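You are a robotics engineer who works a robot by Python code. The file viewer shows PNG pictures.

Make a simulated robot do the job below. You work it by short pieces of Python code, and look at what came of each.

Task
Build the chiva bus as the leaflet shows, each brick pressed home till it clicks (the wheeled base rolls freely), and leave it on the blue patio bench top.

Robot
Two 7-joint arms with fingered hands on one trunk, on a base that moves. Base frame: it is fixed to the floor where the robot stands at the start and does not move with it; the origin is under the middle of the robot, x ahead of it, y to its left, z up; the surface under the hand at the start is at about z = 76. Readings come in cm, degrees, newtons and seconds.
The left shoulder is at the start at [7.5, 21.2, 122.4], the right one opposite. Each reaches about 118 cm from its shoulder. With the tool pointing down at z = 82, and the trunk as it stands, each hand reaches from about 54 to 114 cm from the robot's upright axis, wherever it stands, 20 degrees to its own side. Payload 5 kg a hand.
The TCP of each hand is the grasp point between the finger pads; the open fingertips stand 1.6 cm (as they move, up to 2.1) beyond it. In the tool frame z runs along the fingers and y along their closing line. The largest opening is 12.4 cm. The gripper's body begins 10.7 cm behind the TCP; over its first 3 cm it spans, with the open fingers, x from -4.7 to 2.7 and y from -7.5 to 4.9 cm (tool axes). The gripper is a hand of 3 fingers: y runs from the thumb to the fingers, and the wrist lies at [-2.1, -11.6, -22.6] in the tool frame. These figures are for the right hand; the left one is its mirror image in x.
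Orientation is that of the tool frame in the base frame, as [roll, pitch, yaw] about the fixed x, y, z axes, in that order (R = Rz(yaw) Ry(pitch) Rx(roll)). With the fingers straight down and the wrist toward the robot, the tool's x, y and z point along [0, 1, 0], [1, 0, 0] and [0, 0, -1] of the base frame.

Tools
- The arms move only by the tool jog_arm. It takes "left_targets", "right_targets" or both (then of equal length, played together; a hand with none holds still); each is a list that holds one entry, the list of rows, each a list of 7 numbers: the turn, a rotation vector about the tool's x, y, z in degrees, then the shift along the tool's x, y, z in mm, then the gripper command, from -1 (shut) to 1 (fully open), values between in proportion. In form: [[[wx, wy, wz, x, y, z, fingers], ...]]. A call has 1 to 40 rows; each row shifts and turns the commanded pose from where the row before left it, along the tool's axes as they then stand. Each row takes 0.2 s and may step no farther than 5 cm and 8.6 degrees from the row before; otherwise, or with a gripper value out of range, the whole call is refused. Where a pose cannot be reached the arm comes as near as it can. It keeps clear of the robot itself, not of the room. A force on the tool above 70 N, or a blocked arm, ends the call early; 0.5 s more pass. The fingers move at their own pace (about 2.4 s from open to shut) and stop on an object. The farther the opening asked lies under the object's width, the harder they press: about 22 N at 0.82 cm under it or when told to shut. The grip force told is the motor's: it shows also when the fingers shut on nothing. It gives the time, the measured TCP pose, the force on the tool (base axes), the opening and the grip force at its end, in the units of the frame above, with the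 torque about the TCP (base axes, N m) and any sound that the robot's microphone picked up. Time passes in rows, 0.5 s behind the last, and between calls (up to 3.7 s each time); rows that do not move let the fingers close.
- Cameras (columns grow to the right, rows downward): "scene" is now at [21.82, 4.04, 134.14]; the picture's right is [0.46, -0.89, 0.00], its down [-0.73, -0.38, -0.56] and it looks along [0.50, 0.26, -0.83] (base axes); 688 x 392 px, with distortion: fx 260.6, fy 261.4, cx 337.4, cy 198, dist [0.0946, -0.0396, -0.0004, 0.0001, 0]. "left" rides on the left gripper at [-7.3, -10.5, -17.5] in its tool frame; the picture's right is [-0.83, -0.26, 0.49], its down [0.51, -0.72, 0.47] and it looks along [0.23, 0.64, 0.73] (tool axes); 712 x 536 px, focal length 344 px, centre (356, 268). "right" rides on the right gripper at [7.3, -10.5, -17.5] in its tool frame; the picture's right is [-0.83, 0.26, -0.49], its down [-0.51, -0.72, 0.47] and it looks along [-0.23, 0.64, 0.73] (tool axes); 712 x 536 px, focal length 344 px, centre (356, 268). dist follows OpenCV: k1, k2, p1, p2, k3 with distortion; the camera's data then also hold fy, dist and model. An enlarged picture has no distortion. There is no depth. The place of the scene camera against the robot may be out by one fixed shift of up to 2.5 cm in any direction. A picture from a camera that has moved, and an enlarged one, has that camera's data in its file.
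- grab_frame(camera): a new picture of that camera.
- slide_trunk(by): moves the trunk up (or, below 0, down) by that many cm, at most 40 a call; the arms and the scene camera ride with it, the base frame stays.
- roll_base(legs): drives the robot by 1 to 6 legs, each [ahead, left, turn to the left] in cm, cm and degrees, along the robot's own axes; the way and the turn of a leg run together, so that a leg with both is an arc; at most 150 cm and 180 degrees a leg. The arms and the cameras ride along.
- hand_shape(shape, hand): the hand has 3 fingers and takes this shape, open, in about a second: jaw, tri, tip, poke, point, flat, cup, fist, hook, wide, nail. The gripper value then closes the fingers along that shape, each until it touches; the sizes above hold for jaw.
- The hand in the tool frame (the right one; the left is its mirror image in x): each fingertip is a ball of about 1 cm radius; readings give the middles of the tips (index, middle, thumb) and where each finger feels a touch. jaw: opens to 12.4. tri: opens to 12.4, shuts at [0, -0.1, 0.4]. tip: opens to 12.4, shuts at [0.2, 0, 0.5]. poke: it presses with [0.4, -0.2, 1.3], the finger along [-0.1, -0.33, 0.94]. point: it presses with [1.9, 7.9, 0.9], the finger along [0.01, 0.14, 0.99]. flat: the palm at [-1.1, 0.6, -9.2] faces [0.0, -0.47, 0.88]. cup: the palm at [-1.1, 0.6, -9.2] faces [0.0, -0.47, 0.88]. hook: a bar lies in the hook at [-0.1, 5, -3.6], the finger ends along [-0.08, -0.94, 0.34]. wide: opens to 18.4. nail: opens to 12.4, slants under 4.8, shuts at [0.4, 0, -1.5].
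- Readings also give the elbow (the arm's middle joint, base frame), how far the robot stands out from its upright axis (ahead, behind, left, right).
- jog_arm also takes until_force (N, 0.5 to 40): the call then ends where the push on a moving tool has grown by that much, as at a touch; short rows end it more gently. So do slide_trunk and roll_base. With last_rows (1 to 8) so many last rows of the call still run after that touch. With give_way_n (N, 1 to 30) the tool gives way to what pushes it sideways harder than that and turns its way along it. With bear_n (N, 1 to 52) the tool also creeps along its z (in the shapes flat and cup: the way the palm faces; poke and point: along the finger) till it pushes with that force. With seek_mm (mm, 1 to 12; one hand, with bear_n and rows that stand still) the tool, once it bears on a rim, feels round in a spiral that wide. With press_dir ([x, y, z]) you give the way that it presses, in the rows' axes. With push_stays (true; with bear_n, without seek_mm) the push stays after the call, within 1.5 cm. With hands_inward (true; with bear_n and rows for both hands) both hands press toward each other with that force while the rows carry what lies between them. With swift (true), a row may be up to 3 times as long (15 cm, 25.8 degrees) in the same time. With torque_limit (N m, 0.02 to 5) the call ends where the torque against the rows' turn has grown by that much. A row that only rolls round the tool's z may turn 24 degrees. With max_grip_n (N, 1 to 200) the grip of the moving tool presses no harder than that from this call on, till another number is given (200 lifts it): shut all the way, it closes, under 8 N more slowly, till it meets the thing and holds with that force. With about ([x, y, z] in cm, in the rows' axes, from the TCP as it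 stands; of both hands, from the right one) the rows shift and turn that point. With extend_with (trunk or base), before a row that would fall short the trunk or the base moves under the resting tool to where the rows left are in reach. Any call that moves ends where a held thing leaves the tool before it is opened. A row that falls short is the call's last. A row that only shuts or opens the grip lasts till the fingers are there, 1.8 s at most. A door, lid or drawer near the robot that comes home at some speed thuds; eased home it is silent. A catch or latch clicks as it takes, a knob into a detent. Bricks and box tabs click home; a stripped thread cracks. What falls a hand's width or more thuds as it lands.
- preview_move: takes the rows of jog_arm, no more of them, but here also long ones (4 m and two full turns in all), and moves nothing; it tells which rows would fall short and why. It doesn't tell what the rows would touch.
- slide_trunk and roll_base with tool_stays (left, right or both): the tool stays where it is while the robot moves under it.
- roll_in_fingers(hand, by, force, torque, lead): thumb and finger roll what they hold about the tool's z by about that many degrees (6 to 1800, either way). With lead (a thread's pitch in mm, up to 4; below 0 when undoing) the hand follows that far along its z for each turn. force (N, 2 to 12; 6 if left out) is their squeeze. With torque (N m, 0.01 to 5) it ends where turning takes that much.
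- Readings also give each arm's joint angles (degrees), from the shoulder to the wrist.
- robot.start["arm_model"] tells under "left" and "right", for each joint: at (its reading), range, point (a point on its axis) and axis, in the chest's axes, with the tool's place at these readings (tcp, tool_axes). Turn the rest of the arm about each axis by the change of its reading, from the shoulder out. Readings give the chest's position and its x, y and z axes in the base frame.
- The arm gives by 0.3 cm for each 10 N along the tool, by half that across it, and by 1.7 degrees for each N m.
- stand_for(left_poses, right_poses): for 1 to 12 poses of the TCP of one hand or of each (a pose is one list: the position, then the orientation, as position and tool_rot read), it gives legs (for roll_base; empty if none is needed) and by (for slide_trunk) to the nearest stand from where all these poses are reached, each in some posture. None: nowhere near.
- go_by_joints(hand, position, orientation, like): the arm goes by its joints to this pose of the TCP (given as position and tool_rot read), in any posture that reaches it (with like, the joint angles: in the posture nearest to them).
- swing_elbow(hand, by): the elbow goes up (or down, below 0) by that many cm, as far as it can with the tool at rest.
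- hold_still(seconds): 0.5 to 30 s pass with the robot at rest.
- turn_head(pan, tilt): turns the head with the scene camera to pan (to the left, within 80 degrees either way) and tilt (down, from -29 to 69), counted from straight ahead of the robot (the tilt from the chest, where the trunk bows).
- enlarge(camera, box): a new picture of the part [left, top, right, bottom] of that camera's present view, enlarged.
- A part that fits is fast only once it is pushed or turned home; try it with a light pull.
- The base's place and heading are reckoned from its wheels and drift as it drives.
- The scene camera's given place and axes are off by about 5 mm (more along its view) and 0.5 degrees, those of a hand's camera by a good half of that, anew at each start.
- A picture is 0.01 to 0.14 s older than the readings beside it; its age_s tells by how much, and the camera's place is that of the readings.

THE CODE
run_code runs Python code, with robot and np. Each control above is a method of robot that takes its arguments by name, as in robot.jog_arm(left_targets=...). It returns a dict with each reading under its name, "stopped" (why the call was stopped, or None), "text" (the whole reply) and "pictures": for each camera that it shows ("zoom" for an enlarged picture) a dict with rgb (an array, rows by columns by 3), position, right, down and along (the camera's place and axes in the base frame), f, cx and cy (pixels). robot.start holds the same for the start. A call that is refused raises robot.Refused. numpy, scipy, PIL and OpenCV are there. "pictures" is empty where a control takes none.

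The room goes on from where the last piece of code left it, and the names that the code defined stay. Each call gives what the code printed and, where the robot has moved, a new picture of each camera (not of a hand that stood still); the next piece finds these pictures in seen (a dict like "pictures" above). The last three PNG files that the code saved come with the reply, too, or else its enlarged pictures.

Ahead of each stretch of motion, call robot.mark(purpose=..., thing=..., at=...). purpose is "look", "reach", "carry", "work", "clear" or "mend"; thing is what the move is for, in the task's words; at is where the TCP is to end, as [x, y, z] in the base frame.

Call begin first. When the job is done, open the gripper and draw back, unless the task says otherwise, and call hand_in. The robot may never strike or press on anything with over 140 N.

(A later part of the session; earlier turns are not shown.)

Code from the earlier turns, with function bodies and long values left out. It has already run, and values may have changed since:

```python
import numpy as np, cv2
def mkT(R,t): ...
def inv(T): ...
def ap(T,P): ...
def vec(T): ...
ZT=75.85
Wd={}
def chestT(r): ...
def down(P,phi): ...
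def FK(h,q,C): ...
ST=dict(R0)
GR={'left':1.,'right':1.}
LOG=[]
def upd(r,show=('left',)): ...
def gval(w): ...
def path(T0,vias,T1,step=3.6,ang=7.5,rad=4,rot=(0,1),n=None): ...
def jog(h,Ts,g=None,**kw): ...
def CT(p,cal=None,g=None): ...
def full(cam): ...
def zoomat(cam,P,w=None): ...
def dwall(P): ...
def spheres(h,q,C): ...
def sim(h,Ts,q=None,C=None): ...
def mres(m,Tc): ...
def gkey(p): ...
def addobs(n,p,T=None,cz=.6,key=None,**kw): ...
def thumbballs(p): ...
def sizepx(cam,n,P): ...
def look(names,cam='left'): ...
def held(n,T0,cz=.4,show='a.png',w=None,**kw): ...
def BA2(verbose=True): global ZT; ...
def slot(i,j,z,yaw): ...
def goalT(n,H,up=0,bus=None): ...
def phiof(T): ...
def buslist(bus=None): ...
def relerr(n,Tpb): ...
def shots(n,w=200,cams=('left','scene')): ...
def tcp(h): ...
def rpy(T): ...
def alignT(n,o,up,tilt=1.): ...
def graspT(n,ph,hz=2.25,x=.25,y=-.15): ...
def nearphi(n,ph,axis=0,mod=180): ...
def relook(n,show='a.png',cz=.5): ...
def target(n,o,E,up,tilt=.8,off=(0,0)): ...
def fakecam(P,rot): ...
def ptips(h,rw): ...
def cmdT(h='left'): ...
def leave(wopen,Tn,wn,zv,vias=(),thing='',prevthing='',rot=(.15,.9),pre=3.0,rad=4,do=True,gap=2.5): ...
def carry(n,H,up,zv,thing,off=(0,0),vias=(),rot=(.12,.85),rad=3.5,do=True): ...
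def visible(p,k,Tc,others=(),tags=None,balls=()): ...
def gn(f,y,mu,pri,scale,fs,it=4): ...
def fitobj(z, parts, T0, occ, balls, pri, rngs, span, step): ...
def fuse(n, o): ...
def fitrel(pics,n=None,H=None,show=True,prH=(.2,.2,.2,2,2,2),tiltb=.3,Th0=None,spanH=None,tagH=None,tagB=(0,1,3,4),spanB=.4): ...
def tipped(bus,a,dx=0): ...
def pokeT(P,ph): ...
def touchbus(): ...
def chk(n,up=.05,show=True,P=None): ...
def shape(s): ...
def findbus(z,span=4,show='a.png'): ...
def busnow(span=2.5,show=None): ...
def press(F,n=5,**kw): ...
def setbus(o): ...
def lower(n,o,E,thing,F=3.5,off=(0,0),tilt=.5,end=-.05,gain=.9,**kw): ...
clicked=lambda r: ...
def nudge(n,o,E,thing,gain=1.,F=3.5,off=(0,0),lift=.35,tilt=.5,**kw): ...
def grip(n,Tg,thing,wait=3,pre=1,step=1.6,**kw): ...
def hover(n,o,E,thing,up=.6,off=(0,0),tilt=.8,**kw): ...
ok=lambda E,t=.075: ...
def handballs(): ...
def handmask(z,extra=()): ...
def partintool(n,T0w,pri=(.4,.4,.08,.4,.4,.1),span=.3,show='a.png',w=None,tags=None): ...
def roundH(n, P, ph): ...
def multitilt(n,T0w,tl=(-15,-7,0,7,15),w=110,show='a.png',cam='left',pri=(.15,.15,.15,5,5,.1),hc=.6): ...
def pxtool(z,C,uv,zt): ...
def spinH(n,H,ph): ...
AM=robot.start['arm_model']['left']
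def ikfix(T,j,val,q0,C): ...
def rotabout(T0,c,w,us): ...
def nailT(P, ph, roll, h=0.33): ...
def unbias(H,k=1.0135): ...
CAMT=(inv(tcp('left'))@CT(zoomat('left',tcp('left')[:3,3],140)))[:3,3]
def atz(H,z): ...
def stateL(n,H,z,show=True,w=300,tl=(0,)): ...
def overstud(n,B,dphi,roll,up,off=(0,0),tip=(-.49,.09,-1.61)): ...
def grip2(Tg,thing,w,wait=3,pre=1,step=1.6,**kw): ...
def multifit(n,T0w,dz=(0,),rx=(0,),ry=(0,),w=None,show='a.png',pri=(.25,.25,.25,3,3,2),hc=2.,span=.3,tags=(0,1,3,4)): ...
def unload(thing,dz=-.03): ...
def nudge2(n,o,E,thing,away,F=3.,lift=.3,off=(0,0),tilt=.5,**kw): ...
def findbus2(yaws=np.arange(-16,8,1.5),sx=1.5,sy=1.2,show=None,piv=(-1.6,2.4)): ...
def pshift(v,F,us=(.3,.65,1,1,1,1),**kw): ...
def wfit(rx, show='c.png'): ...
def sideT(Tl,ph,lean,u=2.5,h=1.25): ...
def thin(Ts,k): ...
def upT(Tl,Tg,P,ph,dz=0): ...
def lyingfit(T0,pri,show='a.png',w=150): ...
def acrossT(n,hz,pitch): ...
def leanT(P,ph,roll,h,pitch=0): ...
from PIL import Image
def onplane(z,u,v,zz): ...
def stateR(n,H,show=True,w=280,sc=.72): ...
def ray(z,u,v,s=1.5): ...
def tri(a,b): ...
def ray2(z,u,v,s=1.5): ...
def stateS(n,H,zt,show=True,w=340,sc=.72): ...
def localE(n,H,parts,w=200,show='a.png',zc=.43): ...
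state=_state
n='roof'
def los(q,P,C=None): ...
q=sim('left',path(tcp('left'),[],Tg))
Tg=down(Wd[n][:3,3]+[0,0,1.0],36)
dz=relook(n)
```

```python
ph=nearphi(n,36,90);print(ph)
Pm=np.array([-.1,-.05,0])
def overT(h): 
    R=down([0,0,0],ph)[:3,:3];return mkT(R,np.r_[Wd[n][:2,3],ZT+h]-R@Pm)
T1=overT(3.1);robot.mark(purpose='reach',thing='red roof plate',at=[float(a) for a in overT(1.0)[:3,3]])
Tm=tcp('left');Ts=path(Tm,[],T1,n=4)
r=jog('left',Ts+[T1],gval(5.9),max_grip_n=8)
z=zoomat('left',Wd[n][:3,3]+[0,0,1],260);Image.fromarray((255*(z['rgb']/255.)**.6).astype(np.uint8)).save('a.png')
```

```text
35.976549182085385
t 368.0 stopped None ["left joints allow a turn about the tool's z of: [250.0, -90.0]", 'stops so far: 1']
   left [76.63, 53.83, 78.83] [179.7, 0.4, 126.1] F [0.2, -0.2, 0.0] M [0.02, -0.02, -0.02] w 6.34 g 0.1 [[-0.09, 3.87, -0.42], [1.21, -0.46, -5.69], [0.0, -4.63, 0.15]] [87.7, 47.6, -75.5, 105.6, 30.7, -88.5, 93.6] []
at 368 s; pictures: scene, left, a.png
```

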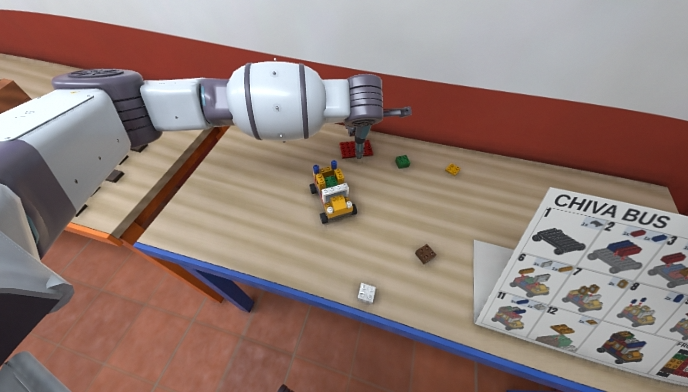

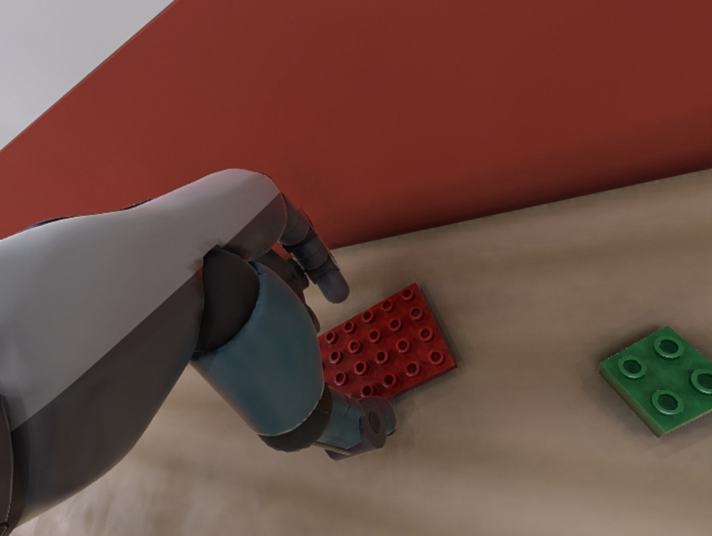

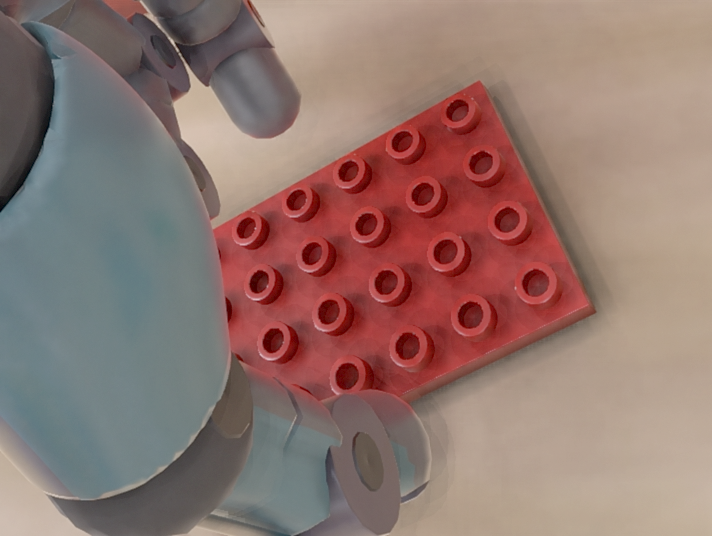

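```python
r=upd(robot.hold_still(seconds=.5))
z=zoomat('scene',Wd[n][:3,3]+[0,0,2],60);Image.fromarray((255*(z['rgb']/255.)**.6).astype(np.uint8)).save('b.png')
dz=relook(n);print(dz,rpy(Wd[n]));print((inv(tcp('left'))@Wd[n])[:3,3])
```

```text
t 368.5 stopped None ['stops so far: 1']
   left [76.61, 53.83, 78.84] [179.7, 0.4, 126.1] F [-0.5, 0.3, 0.2] M [0.0, 0.02, -0.01] w 5.99 g 0.2 [[-0.05, 3.74, -0.54], [1.21, -0.46, -5.69], [-0.05, -3.92, -0.57]] [87.7, 47.6, -75.5, 105.6, 30.7, -88.5, 93.6] []
roof 797 0.22 moved [-0.02  0.21  0.05] 0.04
0.051056888918964205 [ 76.56  53.85  75.89   0.     0.   -53.98]
[-0.01 -0.09  3.12]
at 368 s; pictures: scene, left, b.png, a.png
```

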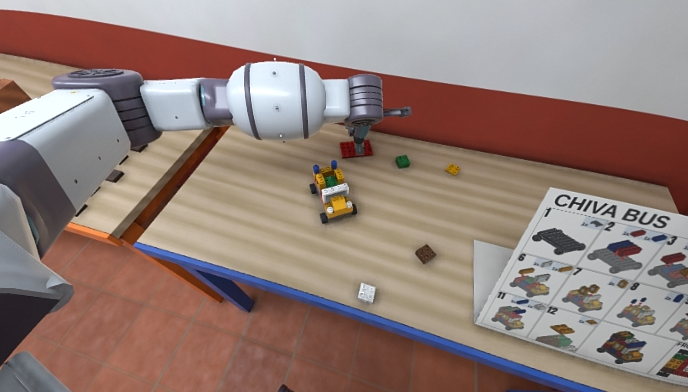

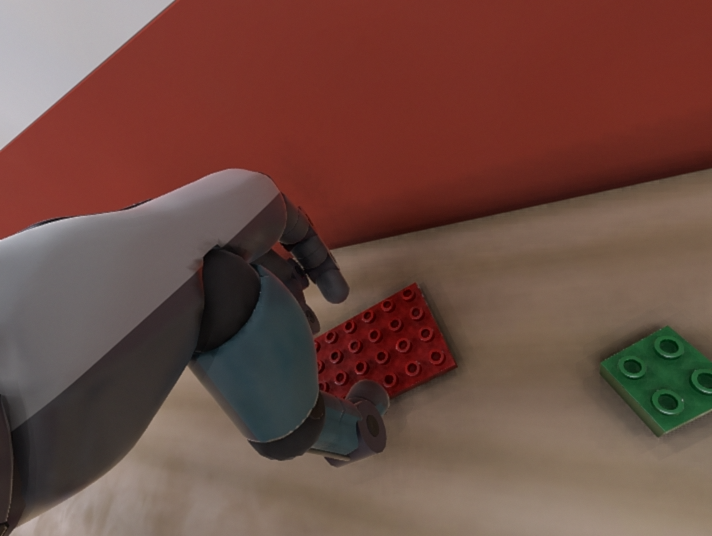

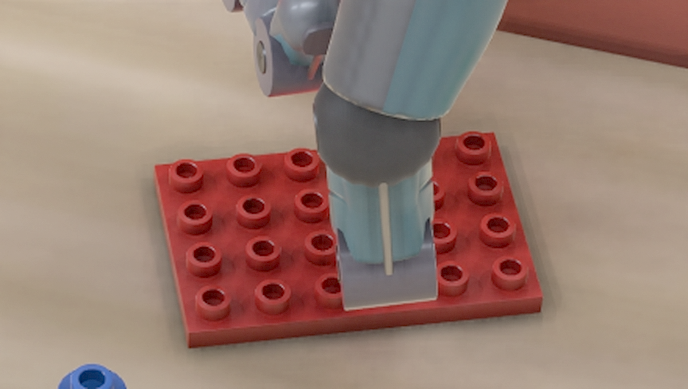

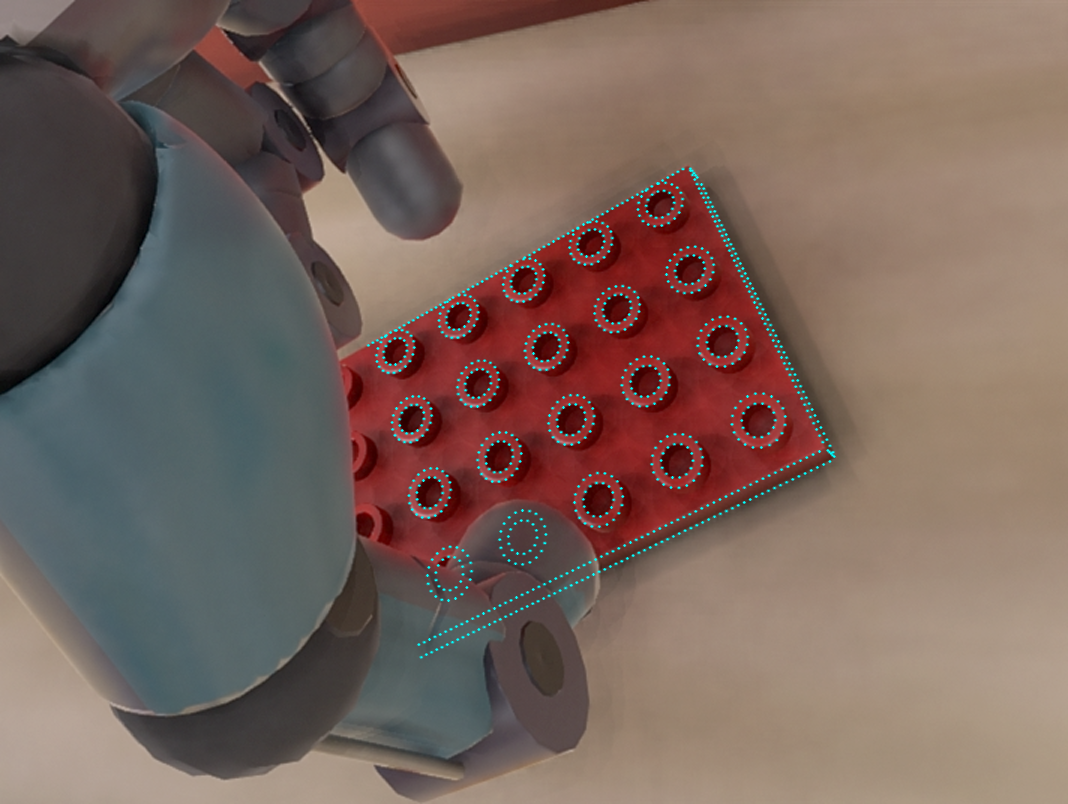

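```python
Tm=tcp('left');T1=overT(.15);Pm=np.array([-.05,-.09,0]);T1=overT(.15);Tq=overT(1.2)
robot.mark(purpose='reach',thing='red roof plate',at=[float(a) for a in overT(.55)[:3,3]])
r=jog('left',path(Tm,[],Tq,n=3)+path(Tq,[],T1,n=5),until_force=3.)
dz=relook(n);print(dz,rpy(Wd[n]));print((inv(tcp('left'))@Wd[n])[:3,3])
z=zoomat('left',Wd[n][:3,3]+[0,0,1],200);Image.fromarray((255*(z['rgb']/255.)**.6).astype(np.uint8)).save('b.png')
```

```text
t 370.6 stopped stopped in row 7 (left hand): the force on the tool changed by as much as was asked; the commanded pose now lies on the row's line, as far along as the tool got ["left joints allow a turn about the tool's z of: [240.0, -90.0]", 'stops so far: 1', "stopped in row 7 (left hand): the force on the tool changed by as much as was asked; the commanded pose now lies on the row's line, as far along as the tool got"]
   left [76.56, 53.82, 76.65] [-179.7, -0.1, 126.1] F [0.2, -0.9, 0.0] M [0.04, -0.01, 0.01] w 5.92 g 0.1 [[-0.04, 3.89, -0.63], [1.29, -0.39, -5.57], [-0.07, -3.91, -0.68]] [86.9, 47.1, -76.6, 104.1, 30.0, -86.9, 94.0] [('left_touch', [[-0.42, 3.64, 0.37], None, None])]
roof 742 0.25 moved [-0.13 -0.1   0.02] 0.1
0.024585091568624762 [ 76.44  53.76  75.89   0.     0.   -53.88]
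[-0.14 -0.08  0.78]
at 371 s; pictures: scene, left, a.png, b.png
```

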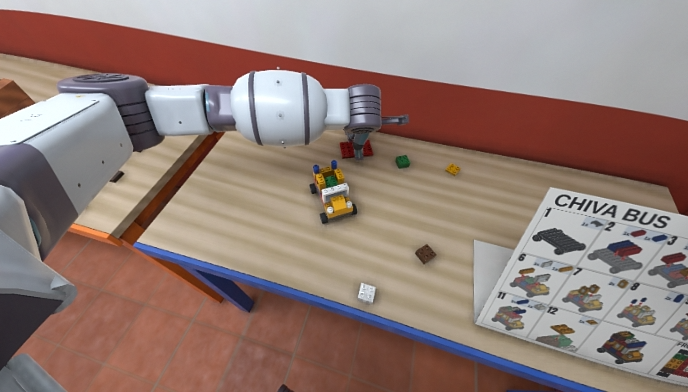

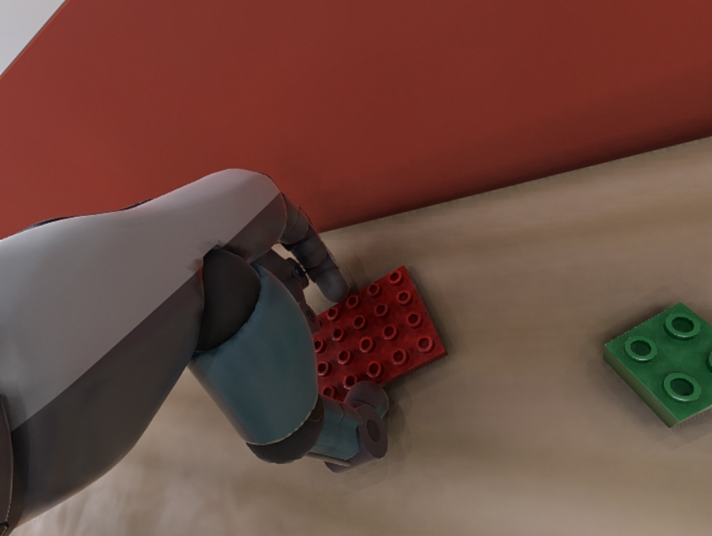

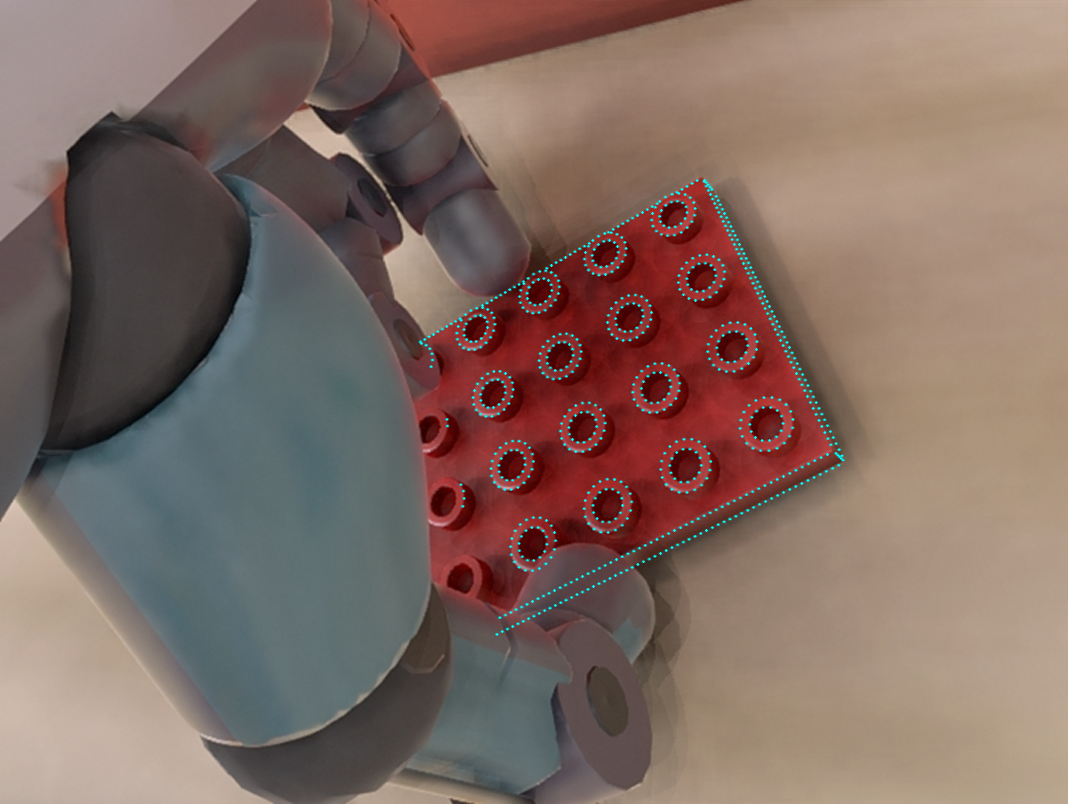

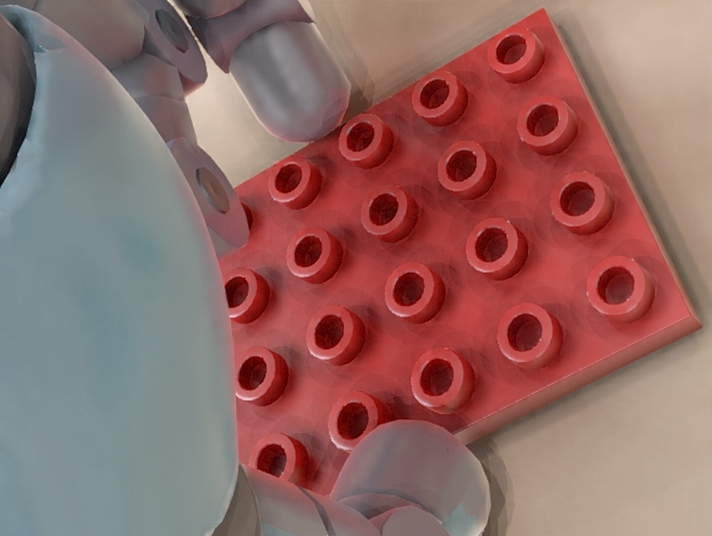

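```python
rw=[[0,0,0,0,0,1.2,-1],[0,0,0,0,0,1.6,-1],[0,0,0,0,0,0,-1],[0,0,0,0,0,0,-1],[0,0,0,0,0,0,-1]];GR['left']=-1.
r=upd(robot.jog_arm(left_targets=[rw],max_grip_n=7))
H=multifit(n,Wd[n],dz=(0,.3),w=300,hc=.3);print(H[:3,3],rpy(tcp('left')@H))
```

```text
t 372.0 stopped None ["left joints allow a turn about the tool's z of: [240.0, -90.0]", 'stops so far: 1']
   left [76.5, 53.81, 76.31] [-179.7, -0.1, 126.1] F [-1.3, 0.5, 1.2] M [-0.03, 0.0, 0.04] w 4.94 g 6.5 [[-0.28, 3.35, -1.37], [1.31, -0.46, -6.02], [-0.17, -3.48, -1.53]] [86.6, 47.0, -76.6, 104.0, 29.9, -86.8, 94.1] [('left_touch', [[-0.42, 2.92, -0.36], None, [-0.65, -2.76, -0.48]])]
0.42 0.3 0 0 638 0.23 [ 76.54  53.72  76.     0.01   0.18 -53.15] [-0.15 -0.04  0.45]
0.42 0 0 0 639 0.23 [ 76.54  53.73  76.     0.02   0.18 -53.15] [-0.15 -0.04  0.45]
[-0.15 -0.04  0.45] [ 76.54  53.72  76.     0.01   0.18 -53.15]
at 372 s; pictures: scene, left, a.png
```

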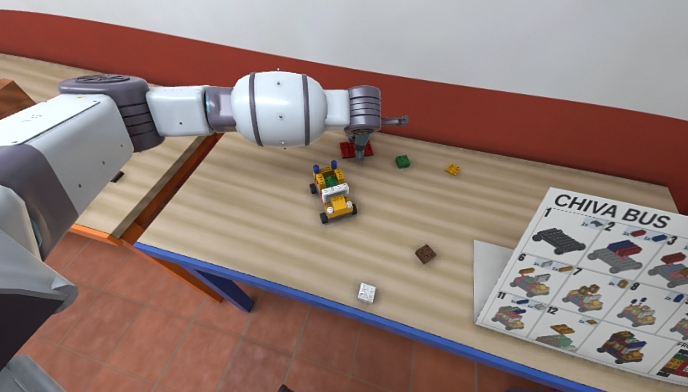

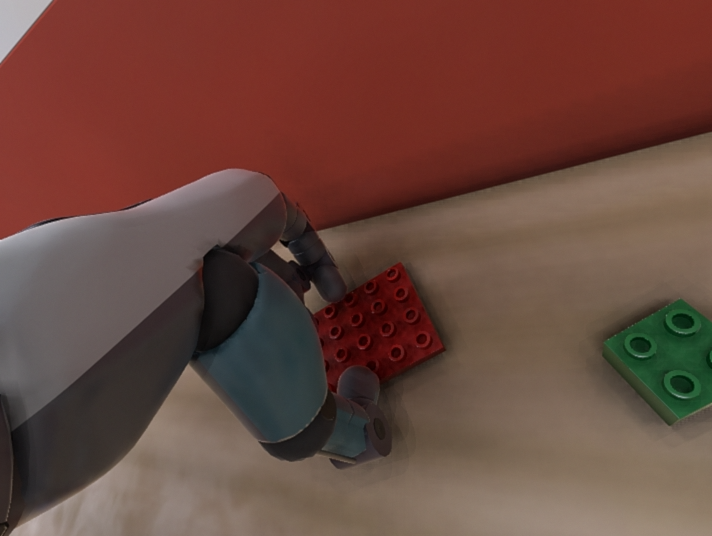

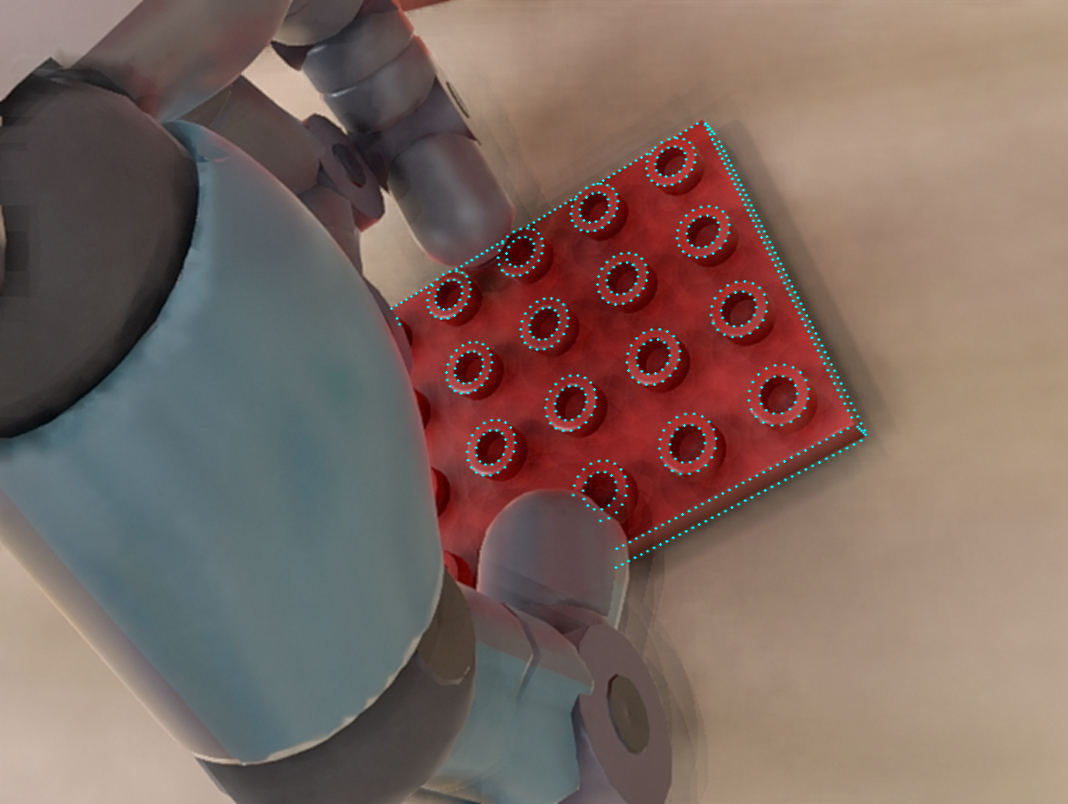

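```python
robot.mark(purpose='carry',thing='red roof plate',at=[float(a) for a in goalT(n,H)[:3,3]])
r=upd(robot.jog_arm(left_targets=[[[0,0,0,0,0,-7,-1],[0,0,0,0,0,-8,-1]]]))
H0=H.copy();H=multifit(n,tcp('left')@H,dz=(0,.3),ry=(-6,0,6),w=300,hc=.3);print(H[:3,3],rpy(tcp('left')@H),vec(inv(H0)@H))
```

```text
t 372.9 stopped None ["left joints allow a turn about the tool's z of: [240.0, -90.0]", 'stops so far: 1']
   left [76.46, 53.8, 77.89] [-179.7, -0.1, 126.1] F [0.1, 0.2, 0.1] M [-0.02, 0.01, -0.01] w 4.94 g 7.2 [[-0.28, 3.35, -1.37], [1.29, -0.48, -7.03], [-0.17, -3.48, -1.53]] [87.3, 47.4, -75.7, 105.0, 30.7, -88.0, 93.5] [('left_touch', [[-0.55, 2.85, -0.46], None, [-0.66, -2.82, -0.47]])]
0.43 0.3 0 0 642 0.24 [ 76.33  53.6   77.56  -0.04   0.05 -53.49] [-0.17 -0.04  0.45]
0.43 0.3 0 6 642 0.25 [ 76.33  53.6   77.56  -0.04   0.08 -53.49] [-0.17 -0.04  0.45]
0.43 0.3 0 -6 642 0.24 [ 76.33  53.6   77.56  -0.04   0.03 -53.5 ] [-0.17 -0.05  0.45]
[-0.17 -0.04  0.45] [ 76.33  53.6   77.56  -0.04   0.05 -53.49] [ 0.02 -0.   -0.   -0.01 -0.03 -0.38]
at 373 s; pictures: scene, left, a.png
```

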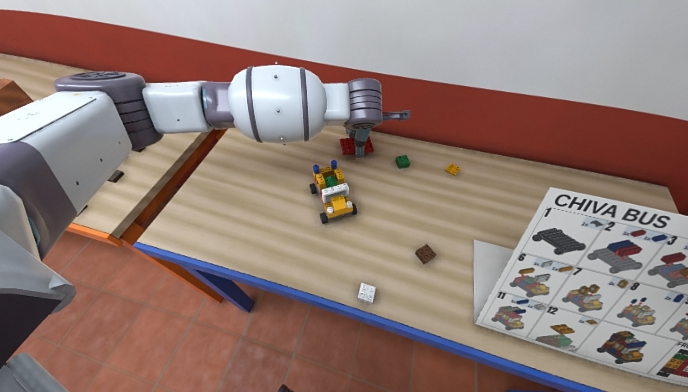

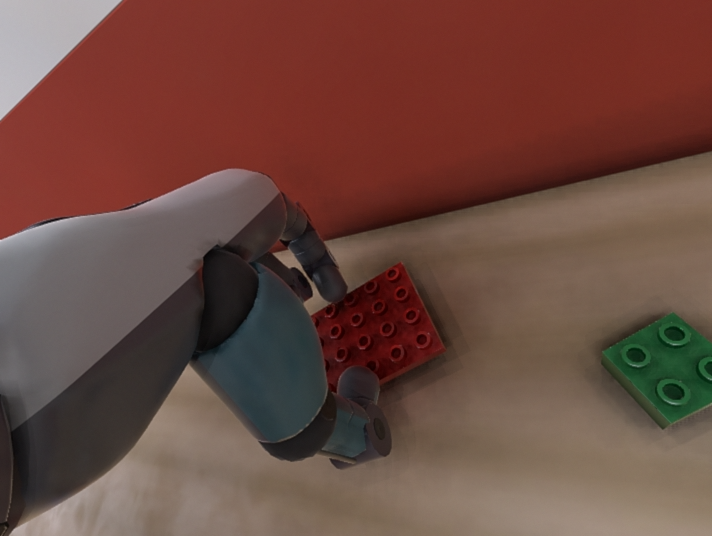

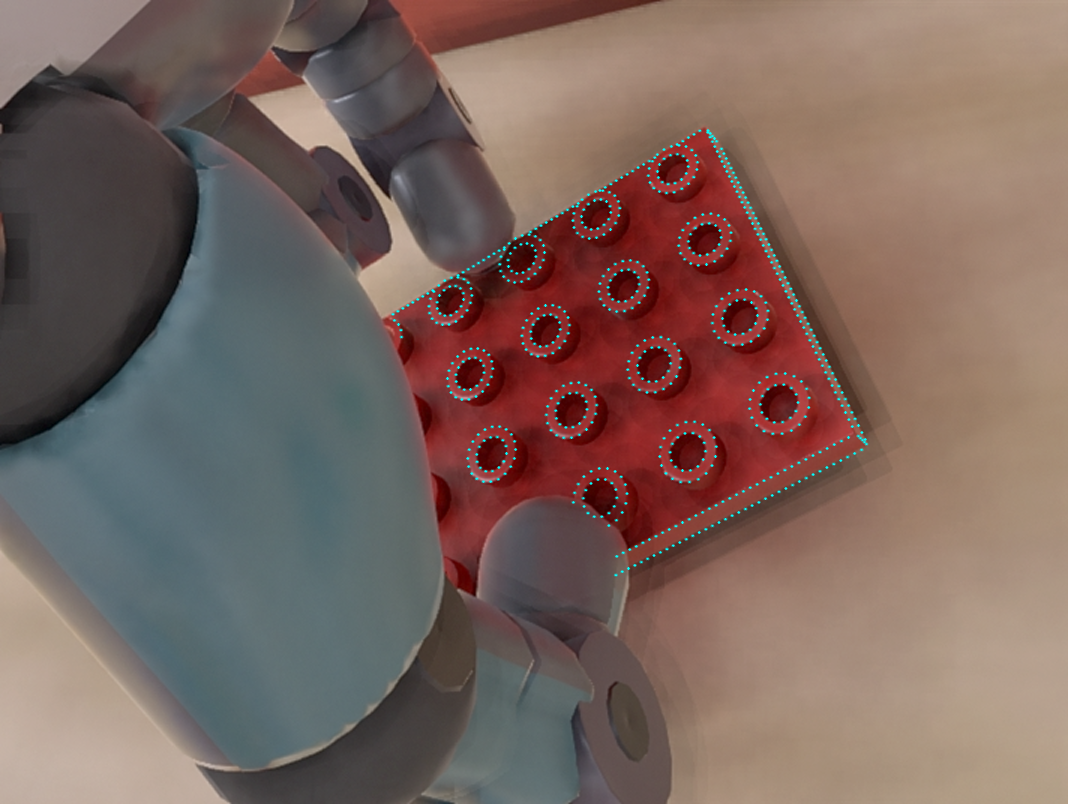

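```python
print(phiof(goalT(n,H)))
assert abs(phiof(goalT(n,H))+43)<5
r=carry(n,H,1.15,88.2,'red roof plate',rad=3.5,rot=(.15,.88))
kw=dict(w=340,prH=(.15,.15,.15,2,2,2))
o,E=state(n,H,True,**kw)
```

```text
-43.209631834747114
  cmd-meas [ 0.31  0.11 -0.14] [-0.11 -0.06  0.08] 6
left leaf (26.9, 'cam', 3) wall (6.2, 'hand', 0) err 0.0 q [ 90.  74. -77. 130.  65. -48.  16.] elbow [ 22.46  95.44 114.99]
phi -43.209631834747114 17
t 376.8 stopped None ["left joints allow a turn about the tool's z of: [200.0, -130.0]", 'stops so far: 1']
   left [57.05, 52.15, 86.44] [-179.6, -0.1, 46.8] F [0.2, -0.6, 0.1] M [0.0, 0.0, 0.0] w 4.94 g 6.6 [[-0.28, 3.35, -1.37], [1.24, -0.31, -7.12], [-0.17, -3.48, -1.53]] [88.3, 74.2, -76.2, 129.7, 64.5, -47.9, 16.1] [('left_touch', [[-0.51, 2.87, -0.38], None, [-0.67, -2.82, -0.54]])]
  elbow [22.48, 95.68, 115.07] err [-0.05 -0.01  0.03]
left: bus N1067 e0.32 [  56.05   51.06   78.23    0.05    0.06 -132.84] | part N627 e0.23 off [ 0.21  0.11  1.05 -0.06 -0.09 -0.03] in tool [-0.17 -0.03  0.48]
scene: bus N835 e0.30 [  56.     50.85   78.2     0.03   -0.26 -132.84] | part N856 e0.19 off [ 0.2   0.1   1.05 -0.19  0.36 -0.1 ] in tool [-0.3   0.08  0.51]
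fused [ 0.23  0.09  1.09 -0.14  0.05 -0.06] sd [0.02 0.02 0.03 0.19 0.2  0.16] chi2 4.2
at 377 s; pictures: scene, left, a.png, b.png
```

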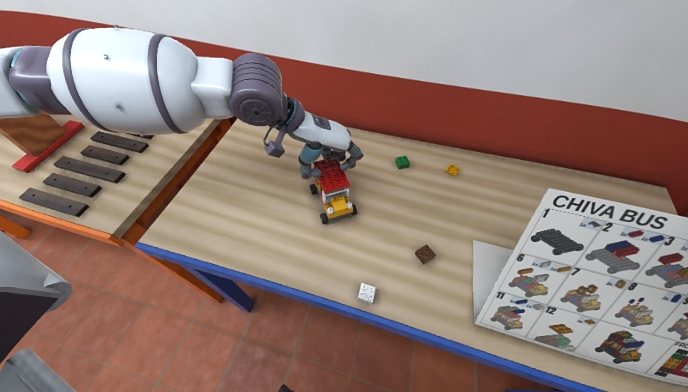

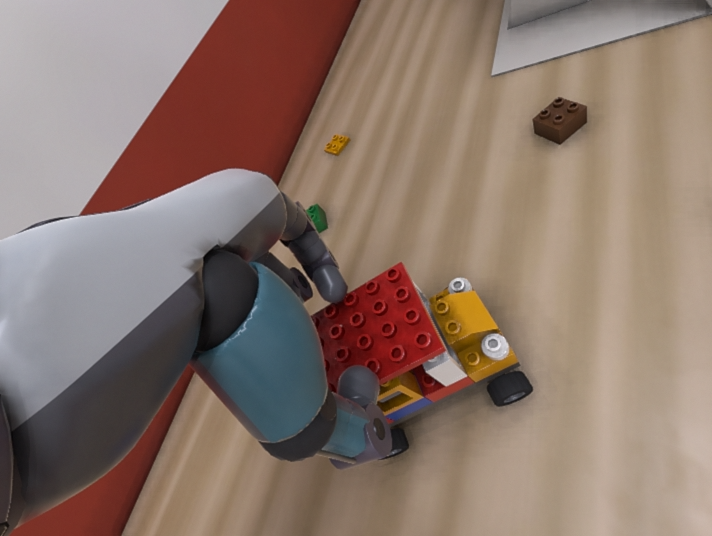

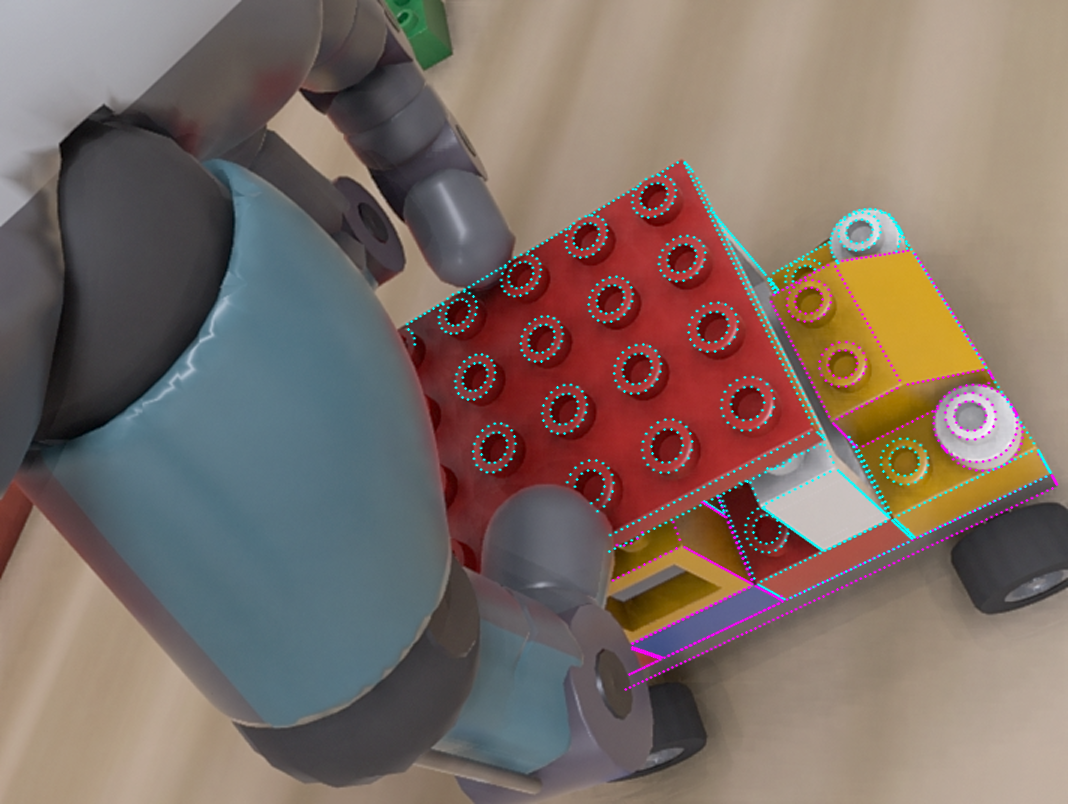

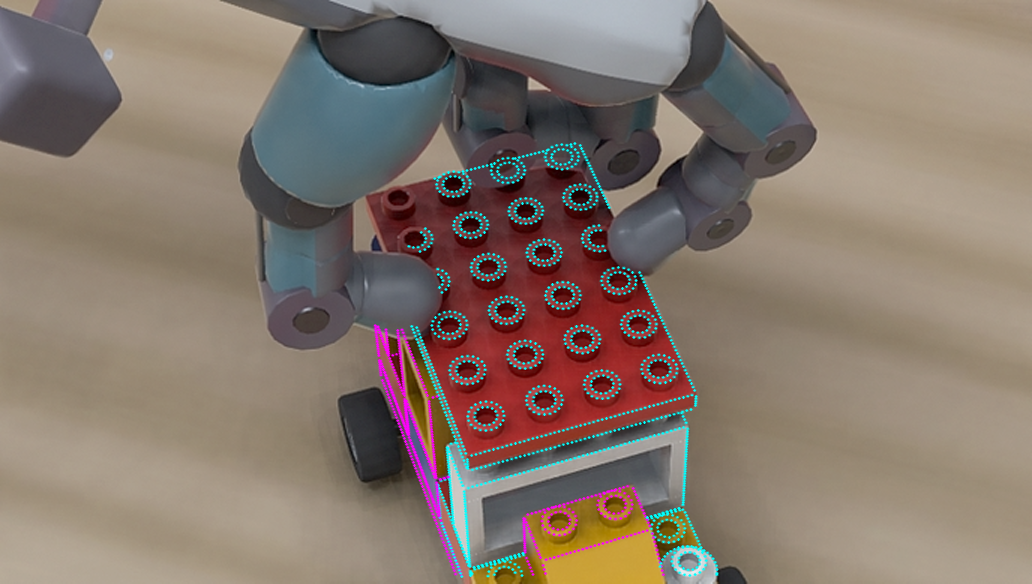

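```python
Eg=E.copy();Eg[:2]*=.9
o,E=hover(n,o,Eg,'red roof plate',up=.65,tilt=.5,show=True,**kw)
```

```text
t 377.8 stopped None ["left joints allow a turn about the tool's z of: [200.0, -130.0]", 'stops so far: 1']
   left [57.35, 52.27, 86.05] [-179.6, -0.1, 46.8] F [0.1, 0.0, -0.8] M [0.01, 0.01, 0.02] w 4.94 g 7.0 [[-0.28, 3.35, -1.37], [1.24, -0.31, -7.12], [-0.35, -3.48, -1.49]] [88.0, 74.2, -76.3, 129.2, 64.5, -47.4, 15.6] [('left_touch', [[-0.54, 2.93, -0.37], None, [-0.65, -2.76, -0.47]])]
left: bus N1070 e0.32 [  56.15   50.87   78.31    0.13   -0.1  -132.95] | part N628 e0.22 off [-0.09  0.02  0.7  -0.09  0.1   0.96] in tool [-0.18 -0.04  0.47]
scene: bus N792 e0.32 [  56.     50.85   78.19    0.05   -0.28 -132.84] | part N840 e0.20 off [-0.1   0.03  0.7  -0.29  0.31  0.83] in tool [-0.26 -0.11  0.6 ]
fused [-0.1   0.02  0.69 -0.14  0.11  0.88] sd [0.02 0.02 0.03 0.2  0.2  0.16] chi2 4.8
at 378 s; pictures: scene, left, a.png, b.png
```

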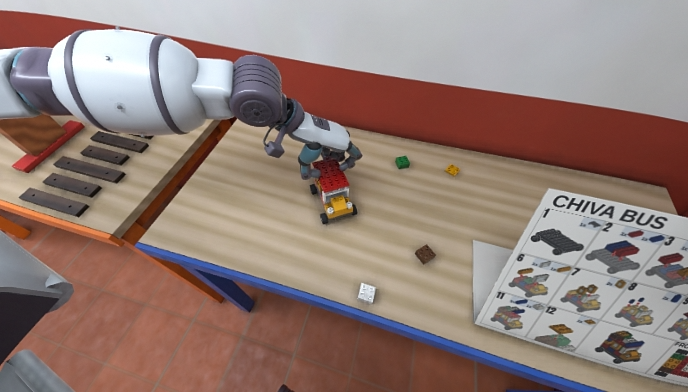

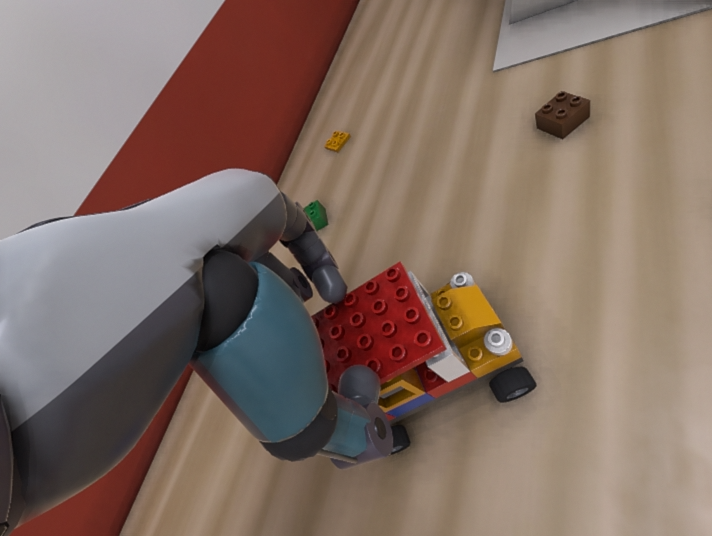

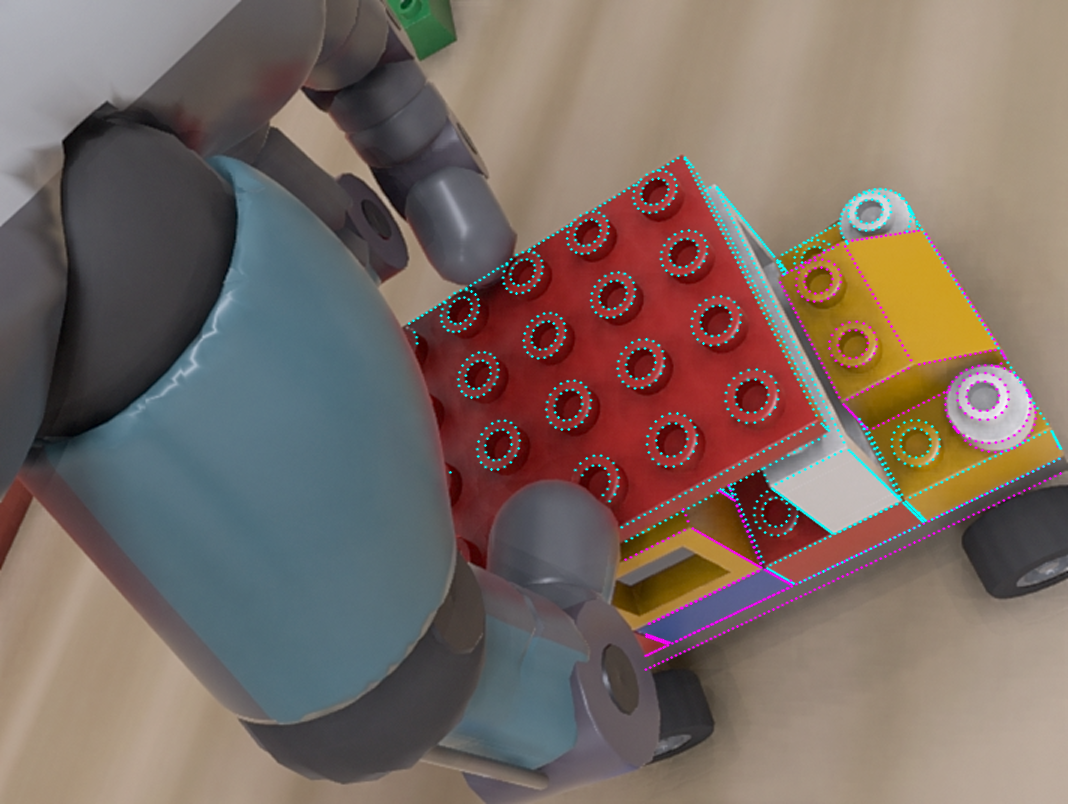

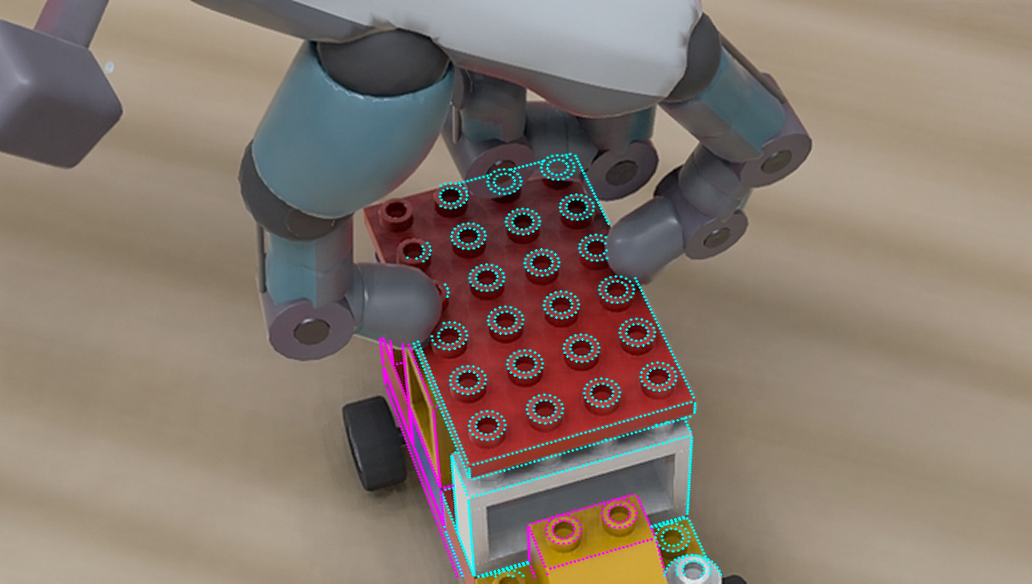

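```python
o,E=lower(n,o,E,'red roof plate',F=3.,tilt=.3,gain=.8,show=True,**kw)
```

```text
t 379.5 stopped stopped in row 6 (left hand): the force on the tool changed by as much as was asked; the commanded pose now lies on the row's line, as far along as the tool got ["left joints allow a turn about the tool's z of: [200.0, -130.0]", 'stops so far: 1', "stopped in row 6 (left hand): the force on the tool changed by as much as was asked; the commanded pose now lies on the row's line, as far along as the tool got"]
   left [57.17, 52.22, 85.59] [179.9, 0.1, 46.4] F [-1.1, 0.8, -1.4] M [-0.06, -0.02, -0.02] w 4.94 g 7.6 [[-0.28, 3.35, -1.37], [1.24, -0.31, -7.12], [-0.35, -3.48, -1.49]] [87.4, 74.4, -76.3, 129.1, 64.5, -46.3, 14.9] [('left_touch', [[-0.36, 2.82, -0.42], None, [-0.86, -2.78, -0.56]])]
left: bus N1017 e0.35 [  55.97   50.9    78.29   -0.04   -0.03 -132.68] | part N614 e0.23 off [ 0.   -0.    0.34 -0.22  0.13  0.09] in tool [-0.19 -0.06  0.42]
scene: bus N753 e0.30 [  55.96   50.83   78.18   -0.07   -0.31 -132.59] | part N849 e0.20 off [ 0.03 -0.01  0.37 -0.37  0.46 -0.02] in tool [-0.24 -0.03  0.5 ]
fused [ 0.01 -0.    0.35 -0.3   0.22  0.04] sd [0.02 0.02 0.03 0.2  0.2  0.16] chi2 3.0
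at 380 s; pictures: scene, left, a.png, b.png
```

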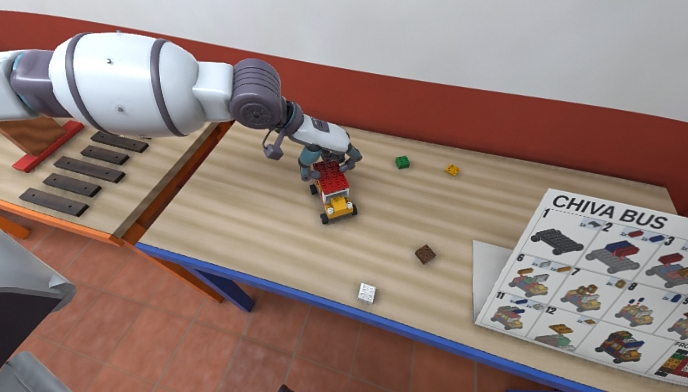

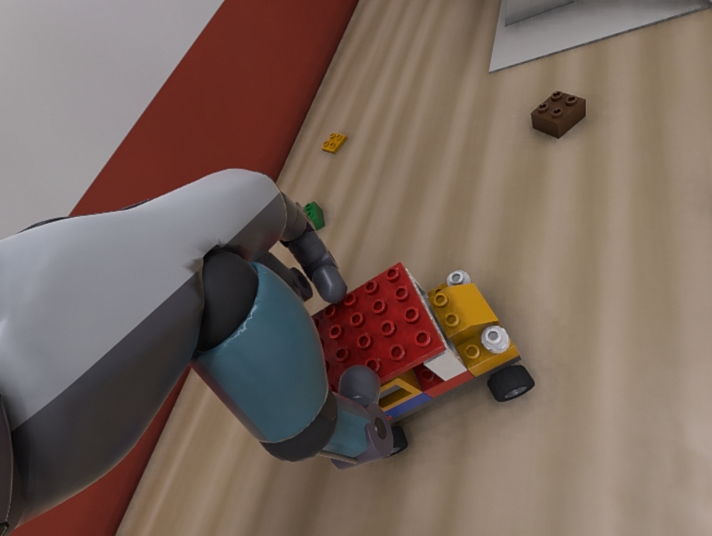

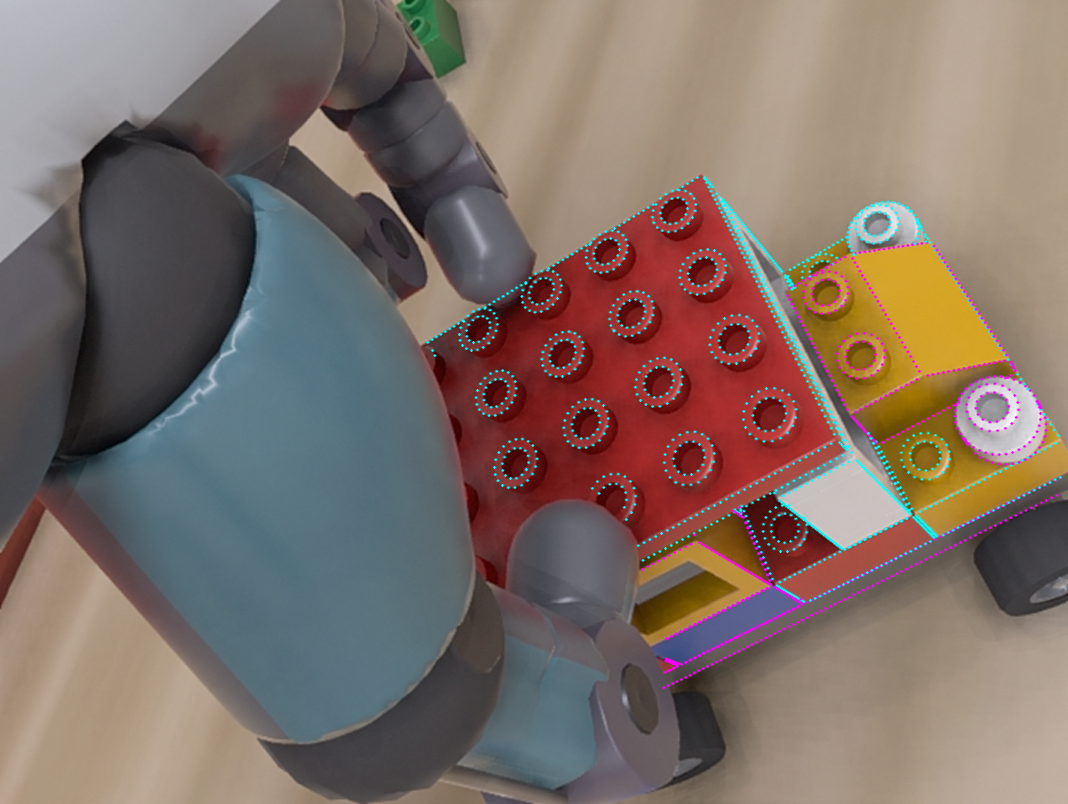

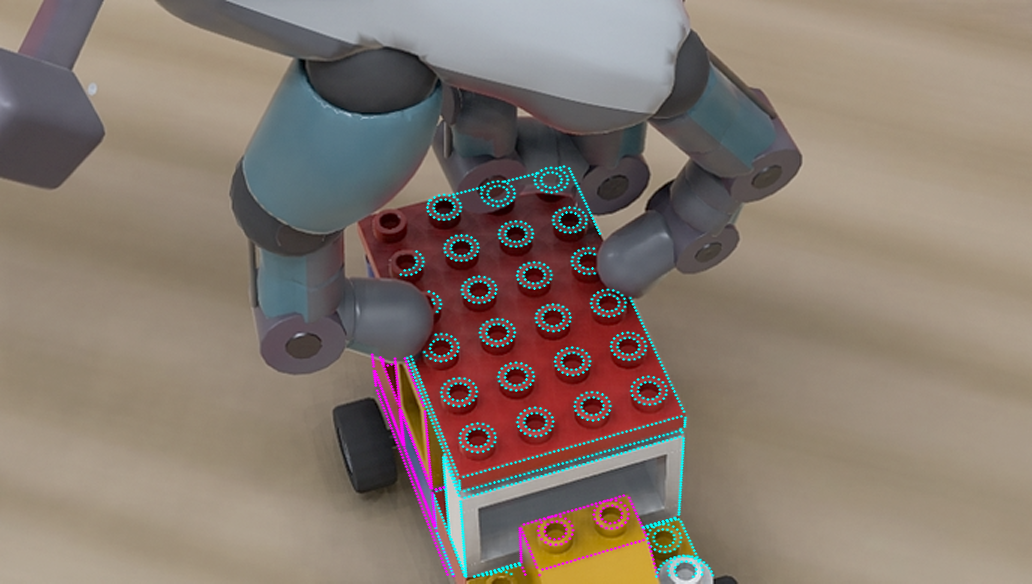

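```python
setbus(o)
robot.mark(purpose='work',thing='red roof plate',at=[float(a) for a in tcp('left')[:3,3]-[0,0,.6]])
r=press(16,5);print(clicked(r),r.get('left_mean force'))
H=o[0]['H'].copy();H[2,3]-=.2
o,E=state(n,H,True,w=340,prH=(.2,.2,.3,2,2,2),spanH=.3)
```

```text
t 380.8 stopped None ["left joints allow a turn about the tool's z of: [200.0, -140.0]", 'stops so far: 1']
   left [57.3, 52.2, 85.41] [179.8, 0.0, 46.3] F [-1.7, 1.7, 17.3] M [-0.11, 0.01, -0.03] w 4.81 g 6.9 [[-0.29, 3.26, -1.5], [1.24, -0.31, -7.12], [-0.28, -3.51, -1.55]] [87.0, 74.2, -76.2, 128.8, 64.1, -46.2, 14.9] [('left_touch', [[-0.62, 2.9, -0.5], None, [-0.49, -2.83, -0.51]])]
False [-1.4, 1.42, 11.84]
left: bus N1027 e0.35 [  56.11   50.91   78.24   -0.04   -0.08 -132.66] | part N616 e0.24 off [0.01 0.   0.29 0.15 0.07 0.09] in tool [-0.2  -0.08  0.3 ]
scene: bus N794 e0.30 [  55.95   50.83   78.18   -0.07   -0.31 -132.59] | part N830 e0.20 off [-0.02  0.01  0.28  0.1   0.39 -0.05] in tool [-0.32 -0.14  0.38]
fused [0.01 0.   0.3  0.09 0.12 0.03] sd [0.02 0.02 0.03 0.2  0.2  0.16] chi2 3.4
at 381 s; pictures: scene, a.png, b.png
```

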